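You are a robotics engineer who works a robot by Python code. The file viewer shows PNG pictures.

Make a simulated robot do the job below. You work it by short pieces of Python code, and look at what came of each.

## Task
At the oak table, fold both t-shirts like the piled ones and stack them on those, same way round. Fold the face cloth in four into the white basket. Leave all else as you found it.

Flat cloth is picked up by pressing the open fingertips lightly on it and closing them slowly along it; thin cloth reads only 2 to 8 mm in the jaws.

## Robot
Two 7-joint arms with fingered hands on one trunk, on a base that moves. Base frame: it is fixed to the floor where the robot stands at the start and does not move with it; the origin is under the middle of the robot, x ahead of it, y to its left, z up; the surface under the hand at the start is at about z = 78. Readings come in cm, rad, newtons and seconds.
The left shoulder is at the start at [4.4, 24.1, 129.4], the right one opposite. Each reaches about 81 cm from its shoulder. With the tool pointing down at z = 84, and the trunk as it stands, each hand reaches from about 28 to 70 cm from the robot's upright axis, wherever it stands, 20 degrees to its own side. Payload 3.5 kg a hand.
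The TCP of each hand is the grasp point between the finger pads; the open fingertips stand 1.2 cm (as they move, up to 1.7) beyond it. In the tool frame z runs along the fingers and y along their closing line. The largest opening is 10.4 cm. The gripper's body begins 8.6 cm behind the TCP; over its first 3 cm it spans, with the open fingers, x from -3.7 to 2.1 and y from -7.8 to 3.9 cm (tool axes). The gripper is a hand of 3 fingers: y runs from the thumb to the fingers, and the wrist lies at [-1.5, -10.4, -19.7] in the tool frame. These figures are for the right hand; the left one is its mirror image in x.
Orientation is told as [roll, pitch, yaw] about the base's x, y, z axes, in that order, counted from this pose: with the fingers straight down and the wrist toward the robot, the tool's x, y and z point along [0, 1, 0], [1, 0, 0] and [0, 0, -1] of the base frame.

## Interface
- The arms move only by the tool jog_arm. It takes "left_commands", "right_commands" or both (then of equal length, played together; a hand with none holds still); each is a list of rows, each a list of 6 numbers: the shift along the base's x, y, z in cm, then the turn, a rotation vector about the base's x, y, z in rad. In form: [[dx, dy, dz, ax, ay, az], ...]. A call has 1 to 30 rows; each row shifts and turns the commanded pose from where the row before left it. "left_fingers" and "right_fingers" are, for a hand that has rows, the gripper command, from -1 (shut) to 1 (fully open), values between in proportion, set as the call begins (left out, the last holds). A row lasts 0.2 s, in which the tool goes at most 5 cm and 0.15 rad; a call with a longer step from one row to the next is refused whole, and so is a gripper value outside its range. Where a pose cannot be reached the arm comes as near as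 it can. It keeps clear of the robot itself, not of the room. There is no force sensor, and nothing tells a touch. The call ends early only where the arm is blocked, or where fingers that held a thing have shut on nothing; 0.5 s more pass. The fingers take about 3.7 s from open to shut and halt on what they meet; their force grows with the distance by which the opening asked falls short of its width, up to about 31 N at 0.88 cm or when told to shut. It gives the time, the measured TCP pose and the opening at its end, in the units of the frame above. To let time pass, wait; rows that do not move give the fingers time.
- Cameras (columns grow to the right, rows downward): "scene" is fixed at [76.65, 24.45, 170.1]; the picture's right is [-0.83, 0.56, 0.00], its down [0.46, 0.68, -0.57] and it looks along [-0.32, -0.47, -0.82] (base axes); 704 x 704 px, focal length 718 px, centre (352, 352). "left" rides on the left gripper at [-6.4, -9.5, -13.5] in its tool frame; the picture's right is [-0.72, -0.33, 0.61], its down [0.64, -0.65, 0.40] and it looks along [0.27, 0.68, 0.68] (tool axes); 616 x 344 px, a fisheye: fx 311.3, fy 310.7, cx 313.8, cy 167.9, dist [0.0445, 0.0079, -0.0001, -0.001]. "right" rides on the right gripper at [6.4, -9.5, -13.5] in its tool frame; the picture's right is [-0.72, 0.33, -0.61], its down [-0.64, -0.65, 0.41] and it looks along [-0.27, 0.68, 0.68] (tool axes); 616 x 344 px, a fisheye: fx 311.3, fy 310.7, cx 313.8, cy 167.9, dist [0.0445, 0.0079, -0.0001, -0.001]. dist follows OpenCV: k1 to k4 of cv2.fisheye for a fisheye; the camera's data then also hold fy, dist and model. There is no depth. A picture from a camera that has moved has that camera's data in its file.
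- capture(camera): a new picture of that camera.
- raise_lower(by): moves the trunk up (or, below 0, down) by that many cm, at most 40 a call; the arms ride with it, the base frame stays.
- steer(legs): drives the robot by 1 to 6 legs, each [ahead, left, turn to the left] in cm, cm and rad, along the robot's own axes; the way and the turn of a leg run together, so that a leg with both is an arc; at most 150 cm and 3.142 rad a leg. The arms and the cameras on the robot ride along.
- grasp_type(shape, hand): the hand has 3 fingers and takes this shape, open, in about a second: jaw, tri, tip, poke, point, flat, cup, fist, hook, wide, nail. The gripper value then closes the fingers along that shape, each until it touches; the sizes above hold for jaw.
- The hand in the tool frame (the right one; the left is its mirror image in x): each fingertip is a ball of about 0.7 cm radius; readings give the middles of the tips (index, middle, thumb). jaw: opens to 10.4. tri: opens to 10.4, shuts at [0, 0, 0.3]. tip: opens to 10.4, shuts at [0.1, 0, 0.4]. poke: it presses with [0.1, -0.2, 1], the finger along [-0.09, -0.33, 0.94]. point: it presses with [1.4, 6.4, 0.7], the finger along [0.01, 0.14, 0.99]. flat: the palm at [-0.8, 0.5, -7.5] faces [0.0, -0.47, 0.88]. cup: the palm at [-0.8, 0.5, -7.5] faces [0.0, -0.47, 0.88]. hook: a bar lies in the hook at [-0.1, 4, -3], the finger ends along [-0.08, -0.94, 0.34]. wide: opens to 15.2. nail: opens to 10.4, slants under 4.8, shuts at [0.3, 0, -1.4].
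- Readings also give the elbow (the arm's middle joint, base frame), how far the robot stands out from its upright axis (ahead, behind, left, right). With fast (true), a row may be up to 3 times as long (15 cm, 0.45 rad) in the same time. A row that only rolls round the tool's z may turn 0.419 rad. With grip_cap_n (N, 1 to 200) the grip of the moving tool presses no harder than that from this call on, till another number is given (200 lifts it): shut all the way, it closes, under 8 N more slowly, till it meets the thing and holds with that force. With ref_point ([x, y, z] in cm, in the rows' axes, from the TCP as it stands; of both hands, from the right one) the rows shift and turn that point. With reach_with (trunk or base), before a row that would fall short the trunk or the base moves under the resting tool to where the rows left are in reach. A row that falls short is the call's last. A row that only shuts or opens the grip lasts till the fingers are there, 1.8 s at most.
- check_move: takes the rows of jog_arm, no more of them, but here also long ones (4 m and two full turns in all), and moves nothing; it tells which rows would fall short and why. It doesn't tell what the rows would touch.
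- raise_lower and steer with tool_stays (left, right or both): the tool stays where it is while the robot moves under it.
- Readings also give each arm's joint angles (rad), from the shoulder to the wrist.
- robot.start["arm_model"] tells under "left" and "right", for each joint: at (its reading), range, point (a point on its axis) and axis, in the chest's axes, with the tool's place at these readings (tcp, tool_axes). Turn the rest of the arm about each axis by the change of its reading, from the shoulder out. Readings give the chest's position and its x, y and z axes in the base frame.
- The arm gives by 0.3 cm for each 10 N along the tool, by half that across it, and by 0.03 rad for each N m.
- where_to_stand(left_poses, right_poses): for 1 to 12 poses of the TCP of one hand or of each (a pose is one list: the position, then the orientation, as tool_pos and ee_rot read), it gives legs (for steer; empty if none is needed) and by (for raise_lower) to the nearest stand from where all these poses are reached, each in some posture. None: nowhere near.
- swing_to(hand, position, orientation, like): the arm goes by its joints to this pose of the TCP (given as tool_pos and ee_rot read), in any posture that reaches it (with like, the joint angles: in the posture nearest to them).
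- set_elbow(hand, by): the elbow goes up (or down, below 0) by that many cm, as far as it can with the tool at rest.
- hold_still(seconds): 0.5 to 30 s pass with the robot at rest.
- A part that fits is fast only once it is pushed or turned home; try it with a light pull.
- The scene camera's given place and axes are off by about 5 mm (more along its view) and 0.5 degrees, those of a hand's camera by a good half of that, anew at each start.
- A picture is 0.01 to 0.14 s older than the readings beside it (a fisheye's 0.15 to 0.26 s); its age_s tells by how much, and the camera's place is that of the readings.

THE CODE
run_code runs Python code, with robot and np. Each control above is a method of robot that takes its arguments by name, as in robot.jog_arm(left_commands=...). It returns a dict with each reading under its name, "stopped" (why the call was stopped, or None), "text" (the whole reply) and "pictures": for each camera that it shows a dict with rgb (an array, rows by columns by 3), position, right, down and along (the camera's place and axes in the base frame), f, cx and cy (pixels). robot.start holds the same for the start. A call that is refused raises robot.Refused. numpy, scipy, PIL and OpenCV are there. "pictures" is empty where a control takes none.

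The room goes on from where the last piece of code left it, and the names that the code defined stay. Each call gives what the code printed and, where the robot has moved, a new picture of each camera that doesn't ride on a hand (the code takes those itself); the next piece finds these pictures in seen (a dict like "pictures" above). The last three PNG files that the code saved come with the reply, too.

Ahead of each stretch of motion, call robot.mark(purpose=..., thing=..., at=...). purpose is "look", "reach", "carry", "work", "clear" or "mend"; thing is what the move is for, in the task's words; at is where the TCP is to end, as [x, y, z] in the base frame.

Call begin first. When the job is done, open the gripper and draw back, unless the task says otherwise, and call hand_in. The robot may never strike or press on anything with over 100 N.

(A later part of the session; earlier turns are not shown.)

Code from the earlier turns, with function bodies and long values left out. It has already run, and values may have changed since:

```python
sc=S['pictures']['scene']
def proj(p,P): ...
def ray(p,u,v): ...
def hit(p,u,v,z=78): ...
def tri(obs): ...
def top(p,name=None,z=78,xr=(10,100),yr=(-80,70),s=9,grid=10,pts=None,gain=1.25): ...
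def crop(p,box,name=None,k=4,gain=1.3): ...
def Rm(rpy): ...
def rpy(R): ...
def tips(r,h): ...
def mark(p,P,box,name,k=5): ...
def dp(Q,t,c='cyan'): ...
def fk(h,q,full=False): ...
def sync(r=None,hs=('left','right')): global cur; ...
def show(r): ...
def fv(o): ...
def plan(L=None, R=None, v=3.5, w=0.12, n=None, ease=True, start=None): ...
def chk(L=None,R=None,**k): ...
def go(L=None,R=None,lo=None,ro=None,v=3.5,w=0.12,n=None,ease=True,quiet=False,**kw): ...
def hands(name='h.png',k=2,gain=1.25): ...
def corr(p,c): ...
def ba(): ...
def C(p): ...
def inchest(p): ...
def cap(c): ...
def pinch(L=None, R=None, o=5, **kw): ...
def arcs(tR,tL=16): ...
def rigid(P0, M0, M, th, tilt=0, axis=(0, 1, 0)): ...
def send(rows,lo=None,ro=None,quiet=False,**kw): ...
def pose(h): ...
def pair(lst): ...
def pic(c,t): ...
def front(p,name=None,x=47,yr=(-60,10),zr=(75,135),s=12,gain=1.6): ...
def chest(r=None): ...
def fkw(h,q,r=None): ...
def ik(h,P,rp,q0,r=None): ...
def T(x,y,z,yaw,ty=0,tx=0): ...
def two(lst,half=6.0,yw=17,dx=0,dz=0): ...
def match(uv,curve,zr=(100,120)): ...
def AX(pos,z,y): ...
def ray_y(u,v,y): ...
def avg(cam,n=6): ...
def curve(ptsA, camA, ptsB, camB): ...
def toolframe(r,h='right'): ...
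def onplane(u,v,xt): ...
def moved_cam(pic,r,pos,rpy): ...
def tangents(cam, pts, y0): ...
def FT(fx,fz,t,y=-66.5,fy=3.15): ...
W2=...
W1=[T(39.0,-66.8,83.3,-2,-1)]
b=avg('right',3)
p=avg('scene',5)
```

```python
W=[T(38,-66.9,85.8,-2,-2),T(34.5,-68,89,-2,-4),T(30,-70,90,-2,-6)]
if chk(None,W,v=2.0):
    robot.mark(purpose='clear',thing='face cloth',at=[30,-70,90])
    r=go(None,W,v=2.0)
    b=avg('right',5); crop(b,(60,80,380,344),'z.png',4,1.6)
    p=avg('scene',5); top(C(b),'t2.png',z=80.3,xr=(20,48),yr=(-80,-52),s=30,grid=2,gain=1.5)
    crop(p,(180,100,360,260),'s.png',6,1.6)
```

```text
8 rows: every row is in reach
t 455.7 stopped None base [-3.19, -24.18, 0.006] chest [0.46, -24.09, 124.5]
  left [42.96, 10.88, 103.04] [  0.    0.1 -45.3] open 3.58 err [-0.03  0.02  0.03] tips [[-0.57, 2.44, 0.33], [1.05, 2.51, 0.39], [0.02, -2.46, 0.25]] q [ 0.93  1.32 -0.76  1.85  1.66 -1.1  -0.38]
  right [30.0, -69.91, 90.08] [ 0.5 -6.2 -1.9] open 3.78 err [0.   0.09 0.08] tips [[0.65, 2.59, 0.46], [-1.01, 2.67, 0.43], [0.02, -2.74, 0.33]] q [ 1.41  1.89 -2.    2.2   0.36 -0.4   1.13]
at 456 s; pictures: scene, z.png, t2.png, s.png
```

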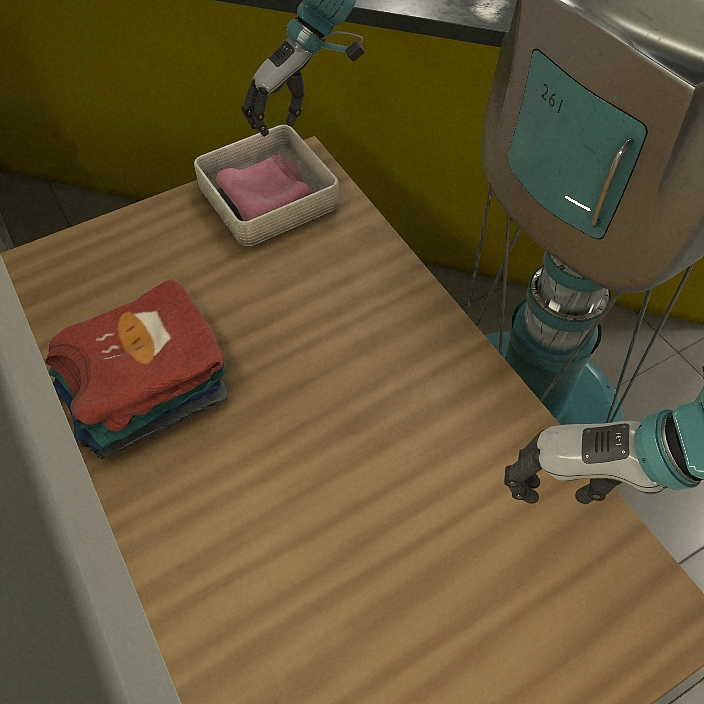

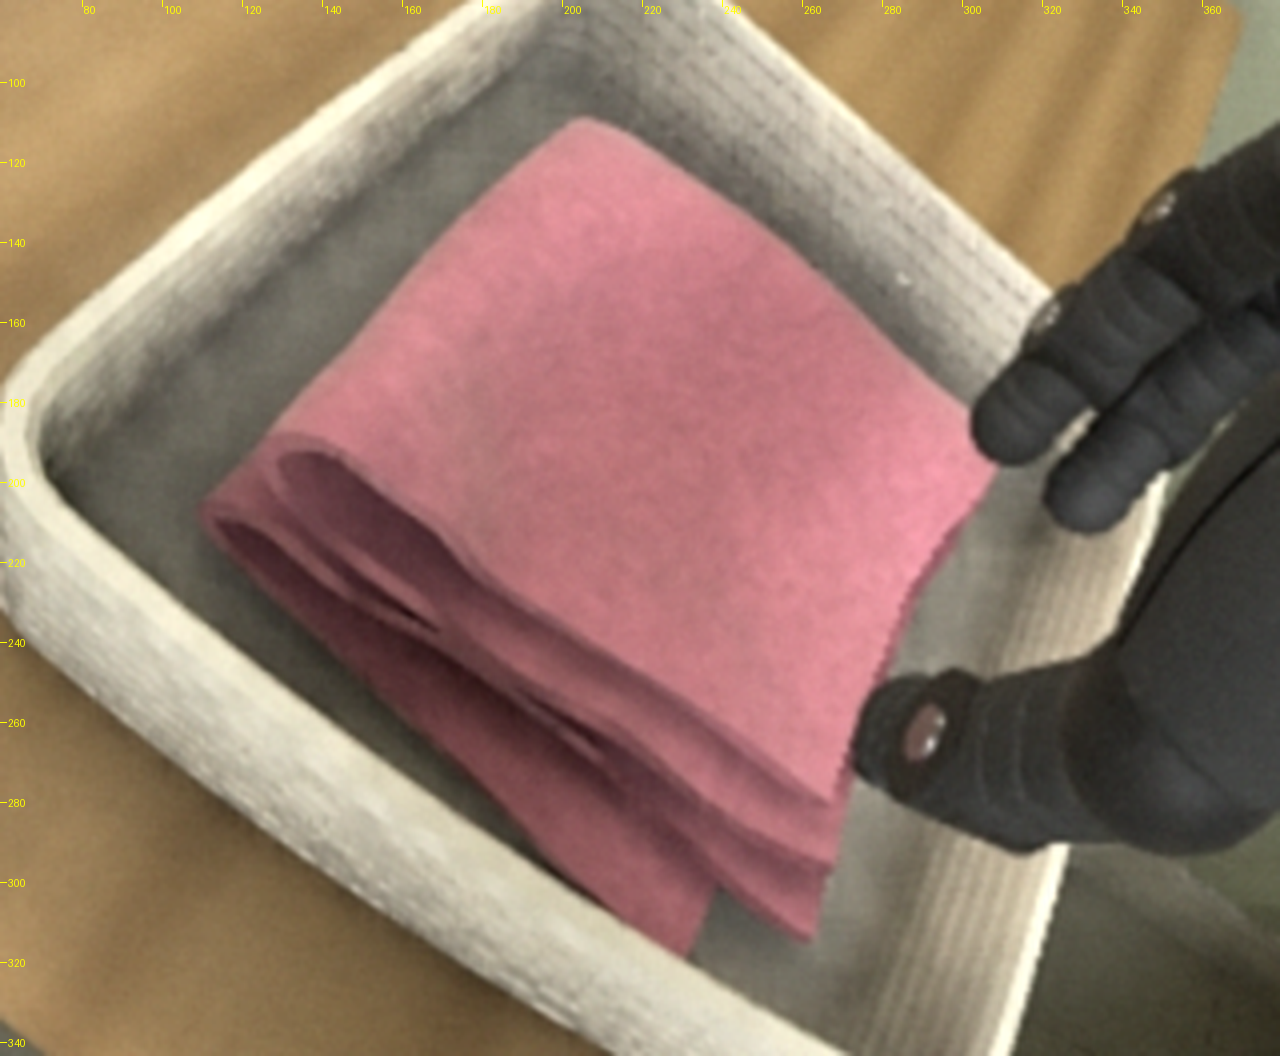

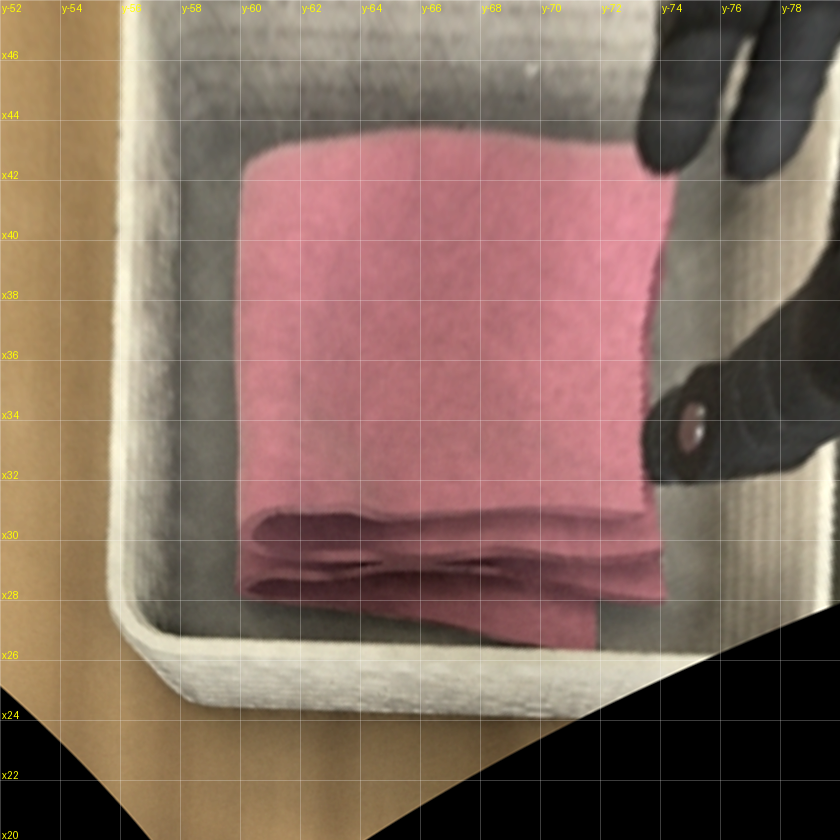

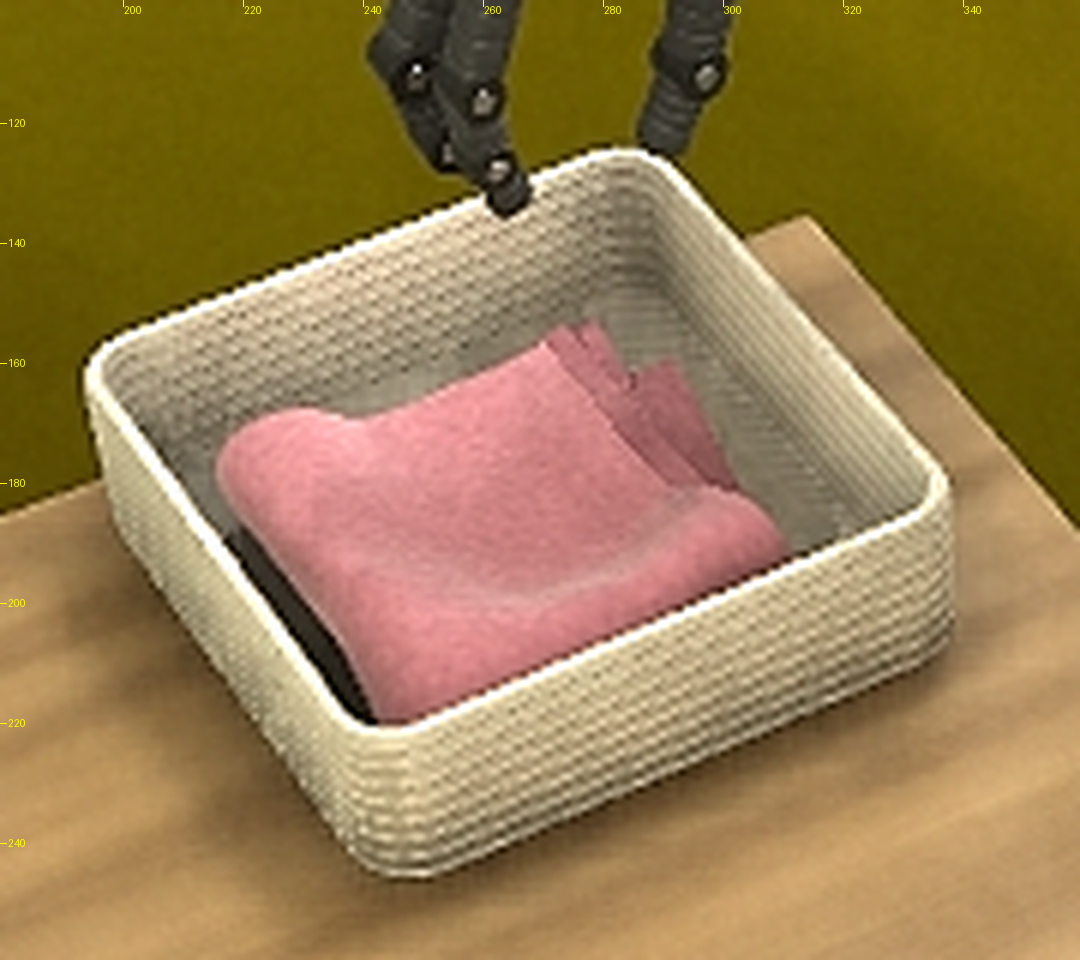

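```python
Lw=[T(39,13,105,-40,0)]
Rw=[T(30.5,-66,97,-2,2),T(33,-56,105,0,8)]
if chk(Lw,Rw,n=12):
    robot.mark(purpose='clear',thing='face cloth',at=[33,-56,105])
    r=go(Lw,Rw,lo=10.4,ro=10.4,n=12)
    p=avg('scene',4); b=avg('right',3)
    crop(b,(0,0,616,344),'h.png',2,1.3)
    crop(p,(20,100,380,480),'s.png',3,1.3)
    crop(sc,(20,100,380,480),'s0.png',3,1.3)
```

```text
12 rows: every row is in reach
t 458.6 stopped None base [-3.19, -24.18, 0.006] chest [0.46, -24.09, 124.5]
  left [39.04, 12.99, 105.03] [  0.2   0.  -40. ] open 9.66 err [ 0.04 -0.01  0.03] tips [[-0.58, 5.94, 0.28], [1.13, 5.95, 0.39], [-0.05, -6.06, 0.07]] q [ 0.87  1.55 -0.74  2.    1.75 -0.98 -0.31]
  right [33.0, -56.03, 105.11] [-0.2  7.8  0. ] open 9.66 err [ 0.   -0.03  0.11] tips [[0.7, 5.55, 0.5], [-1.1, 5.92, 0.39], [0.01, -5.99, 0.04]] q [ 1.37  1.53 -1.19  2.47  1.21 -1.34  0.97]
at 459 s; pictures: scene, h.png, s.png, s0.png
```

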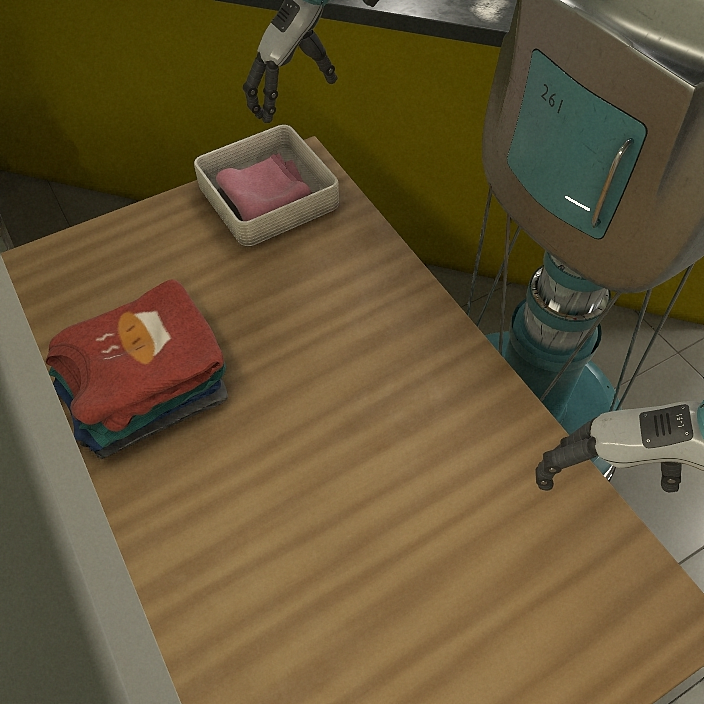

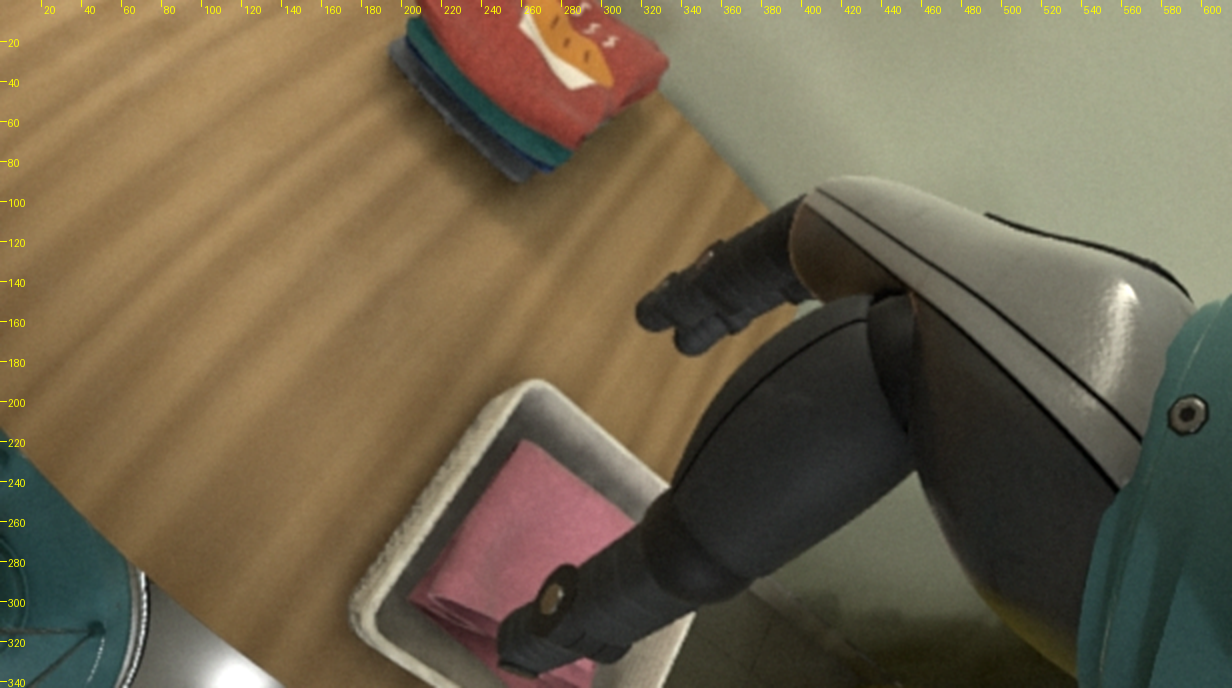

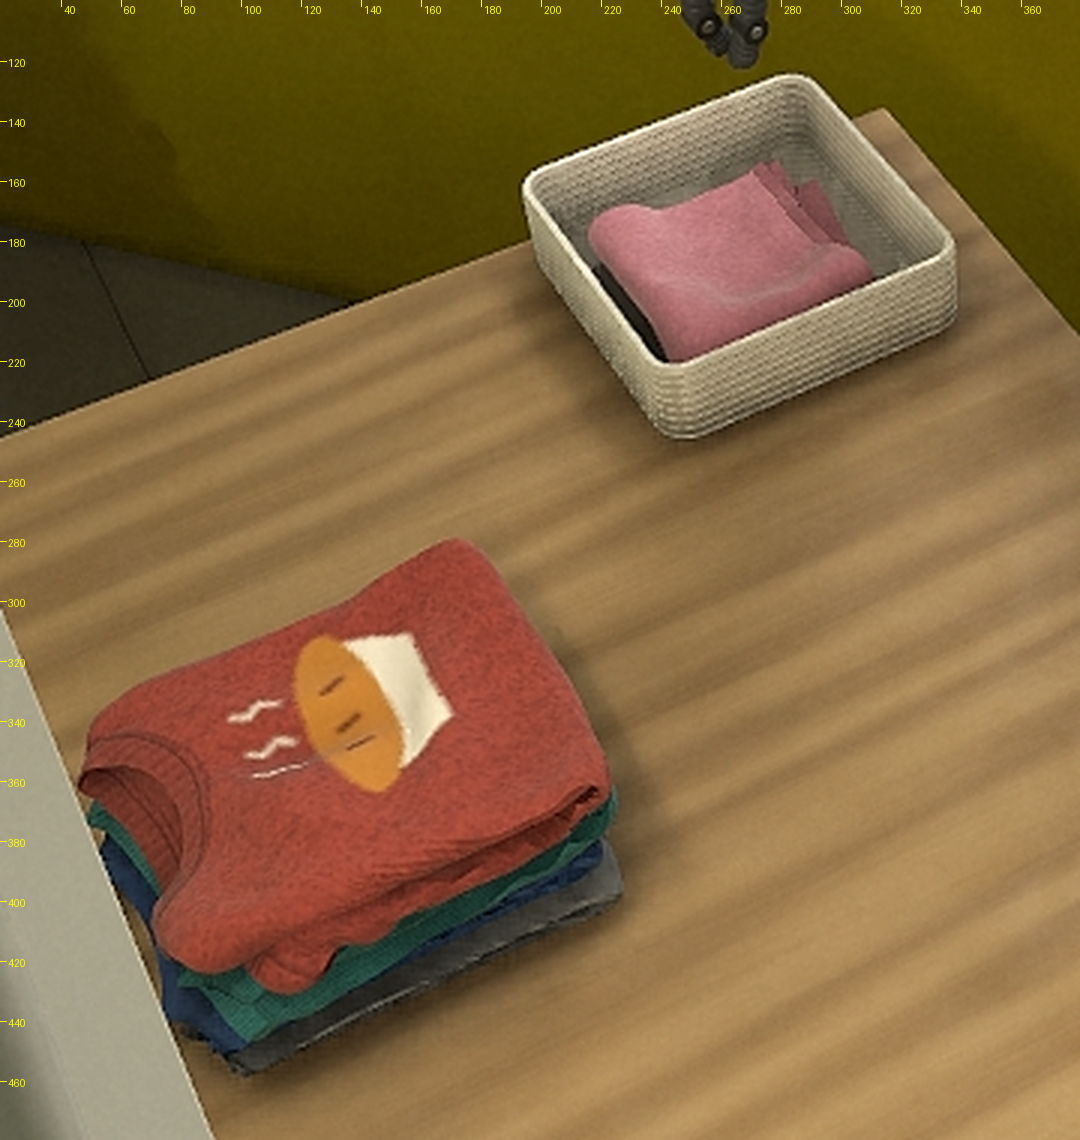

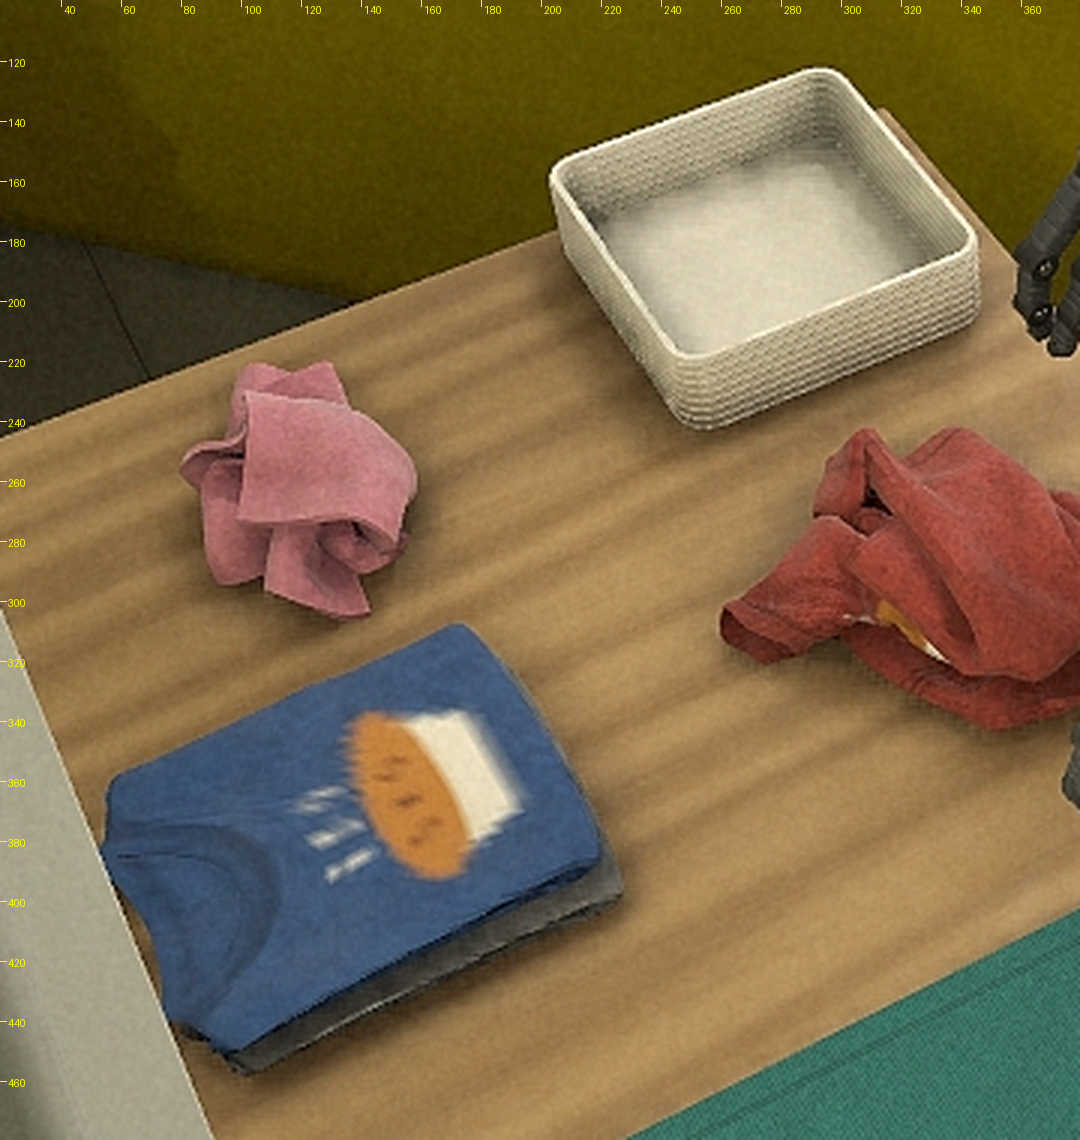

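Request:
hand_in()

```text
Handed in.
```

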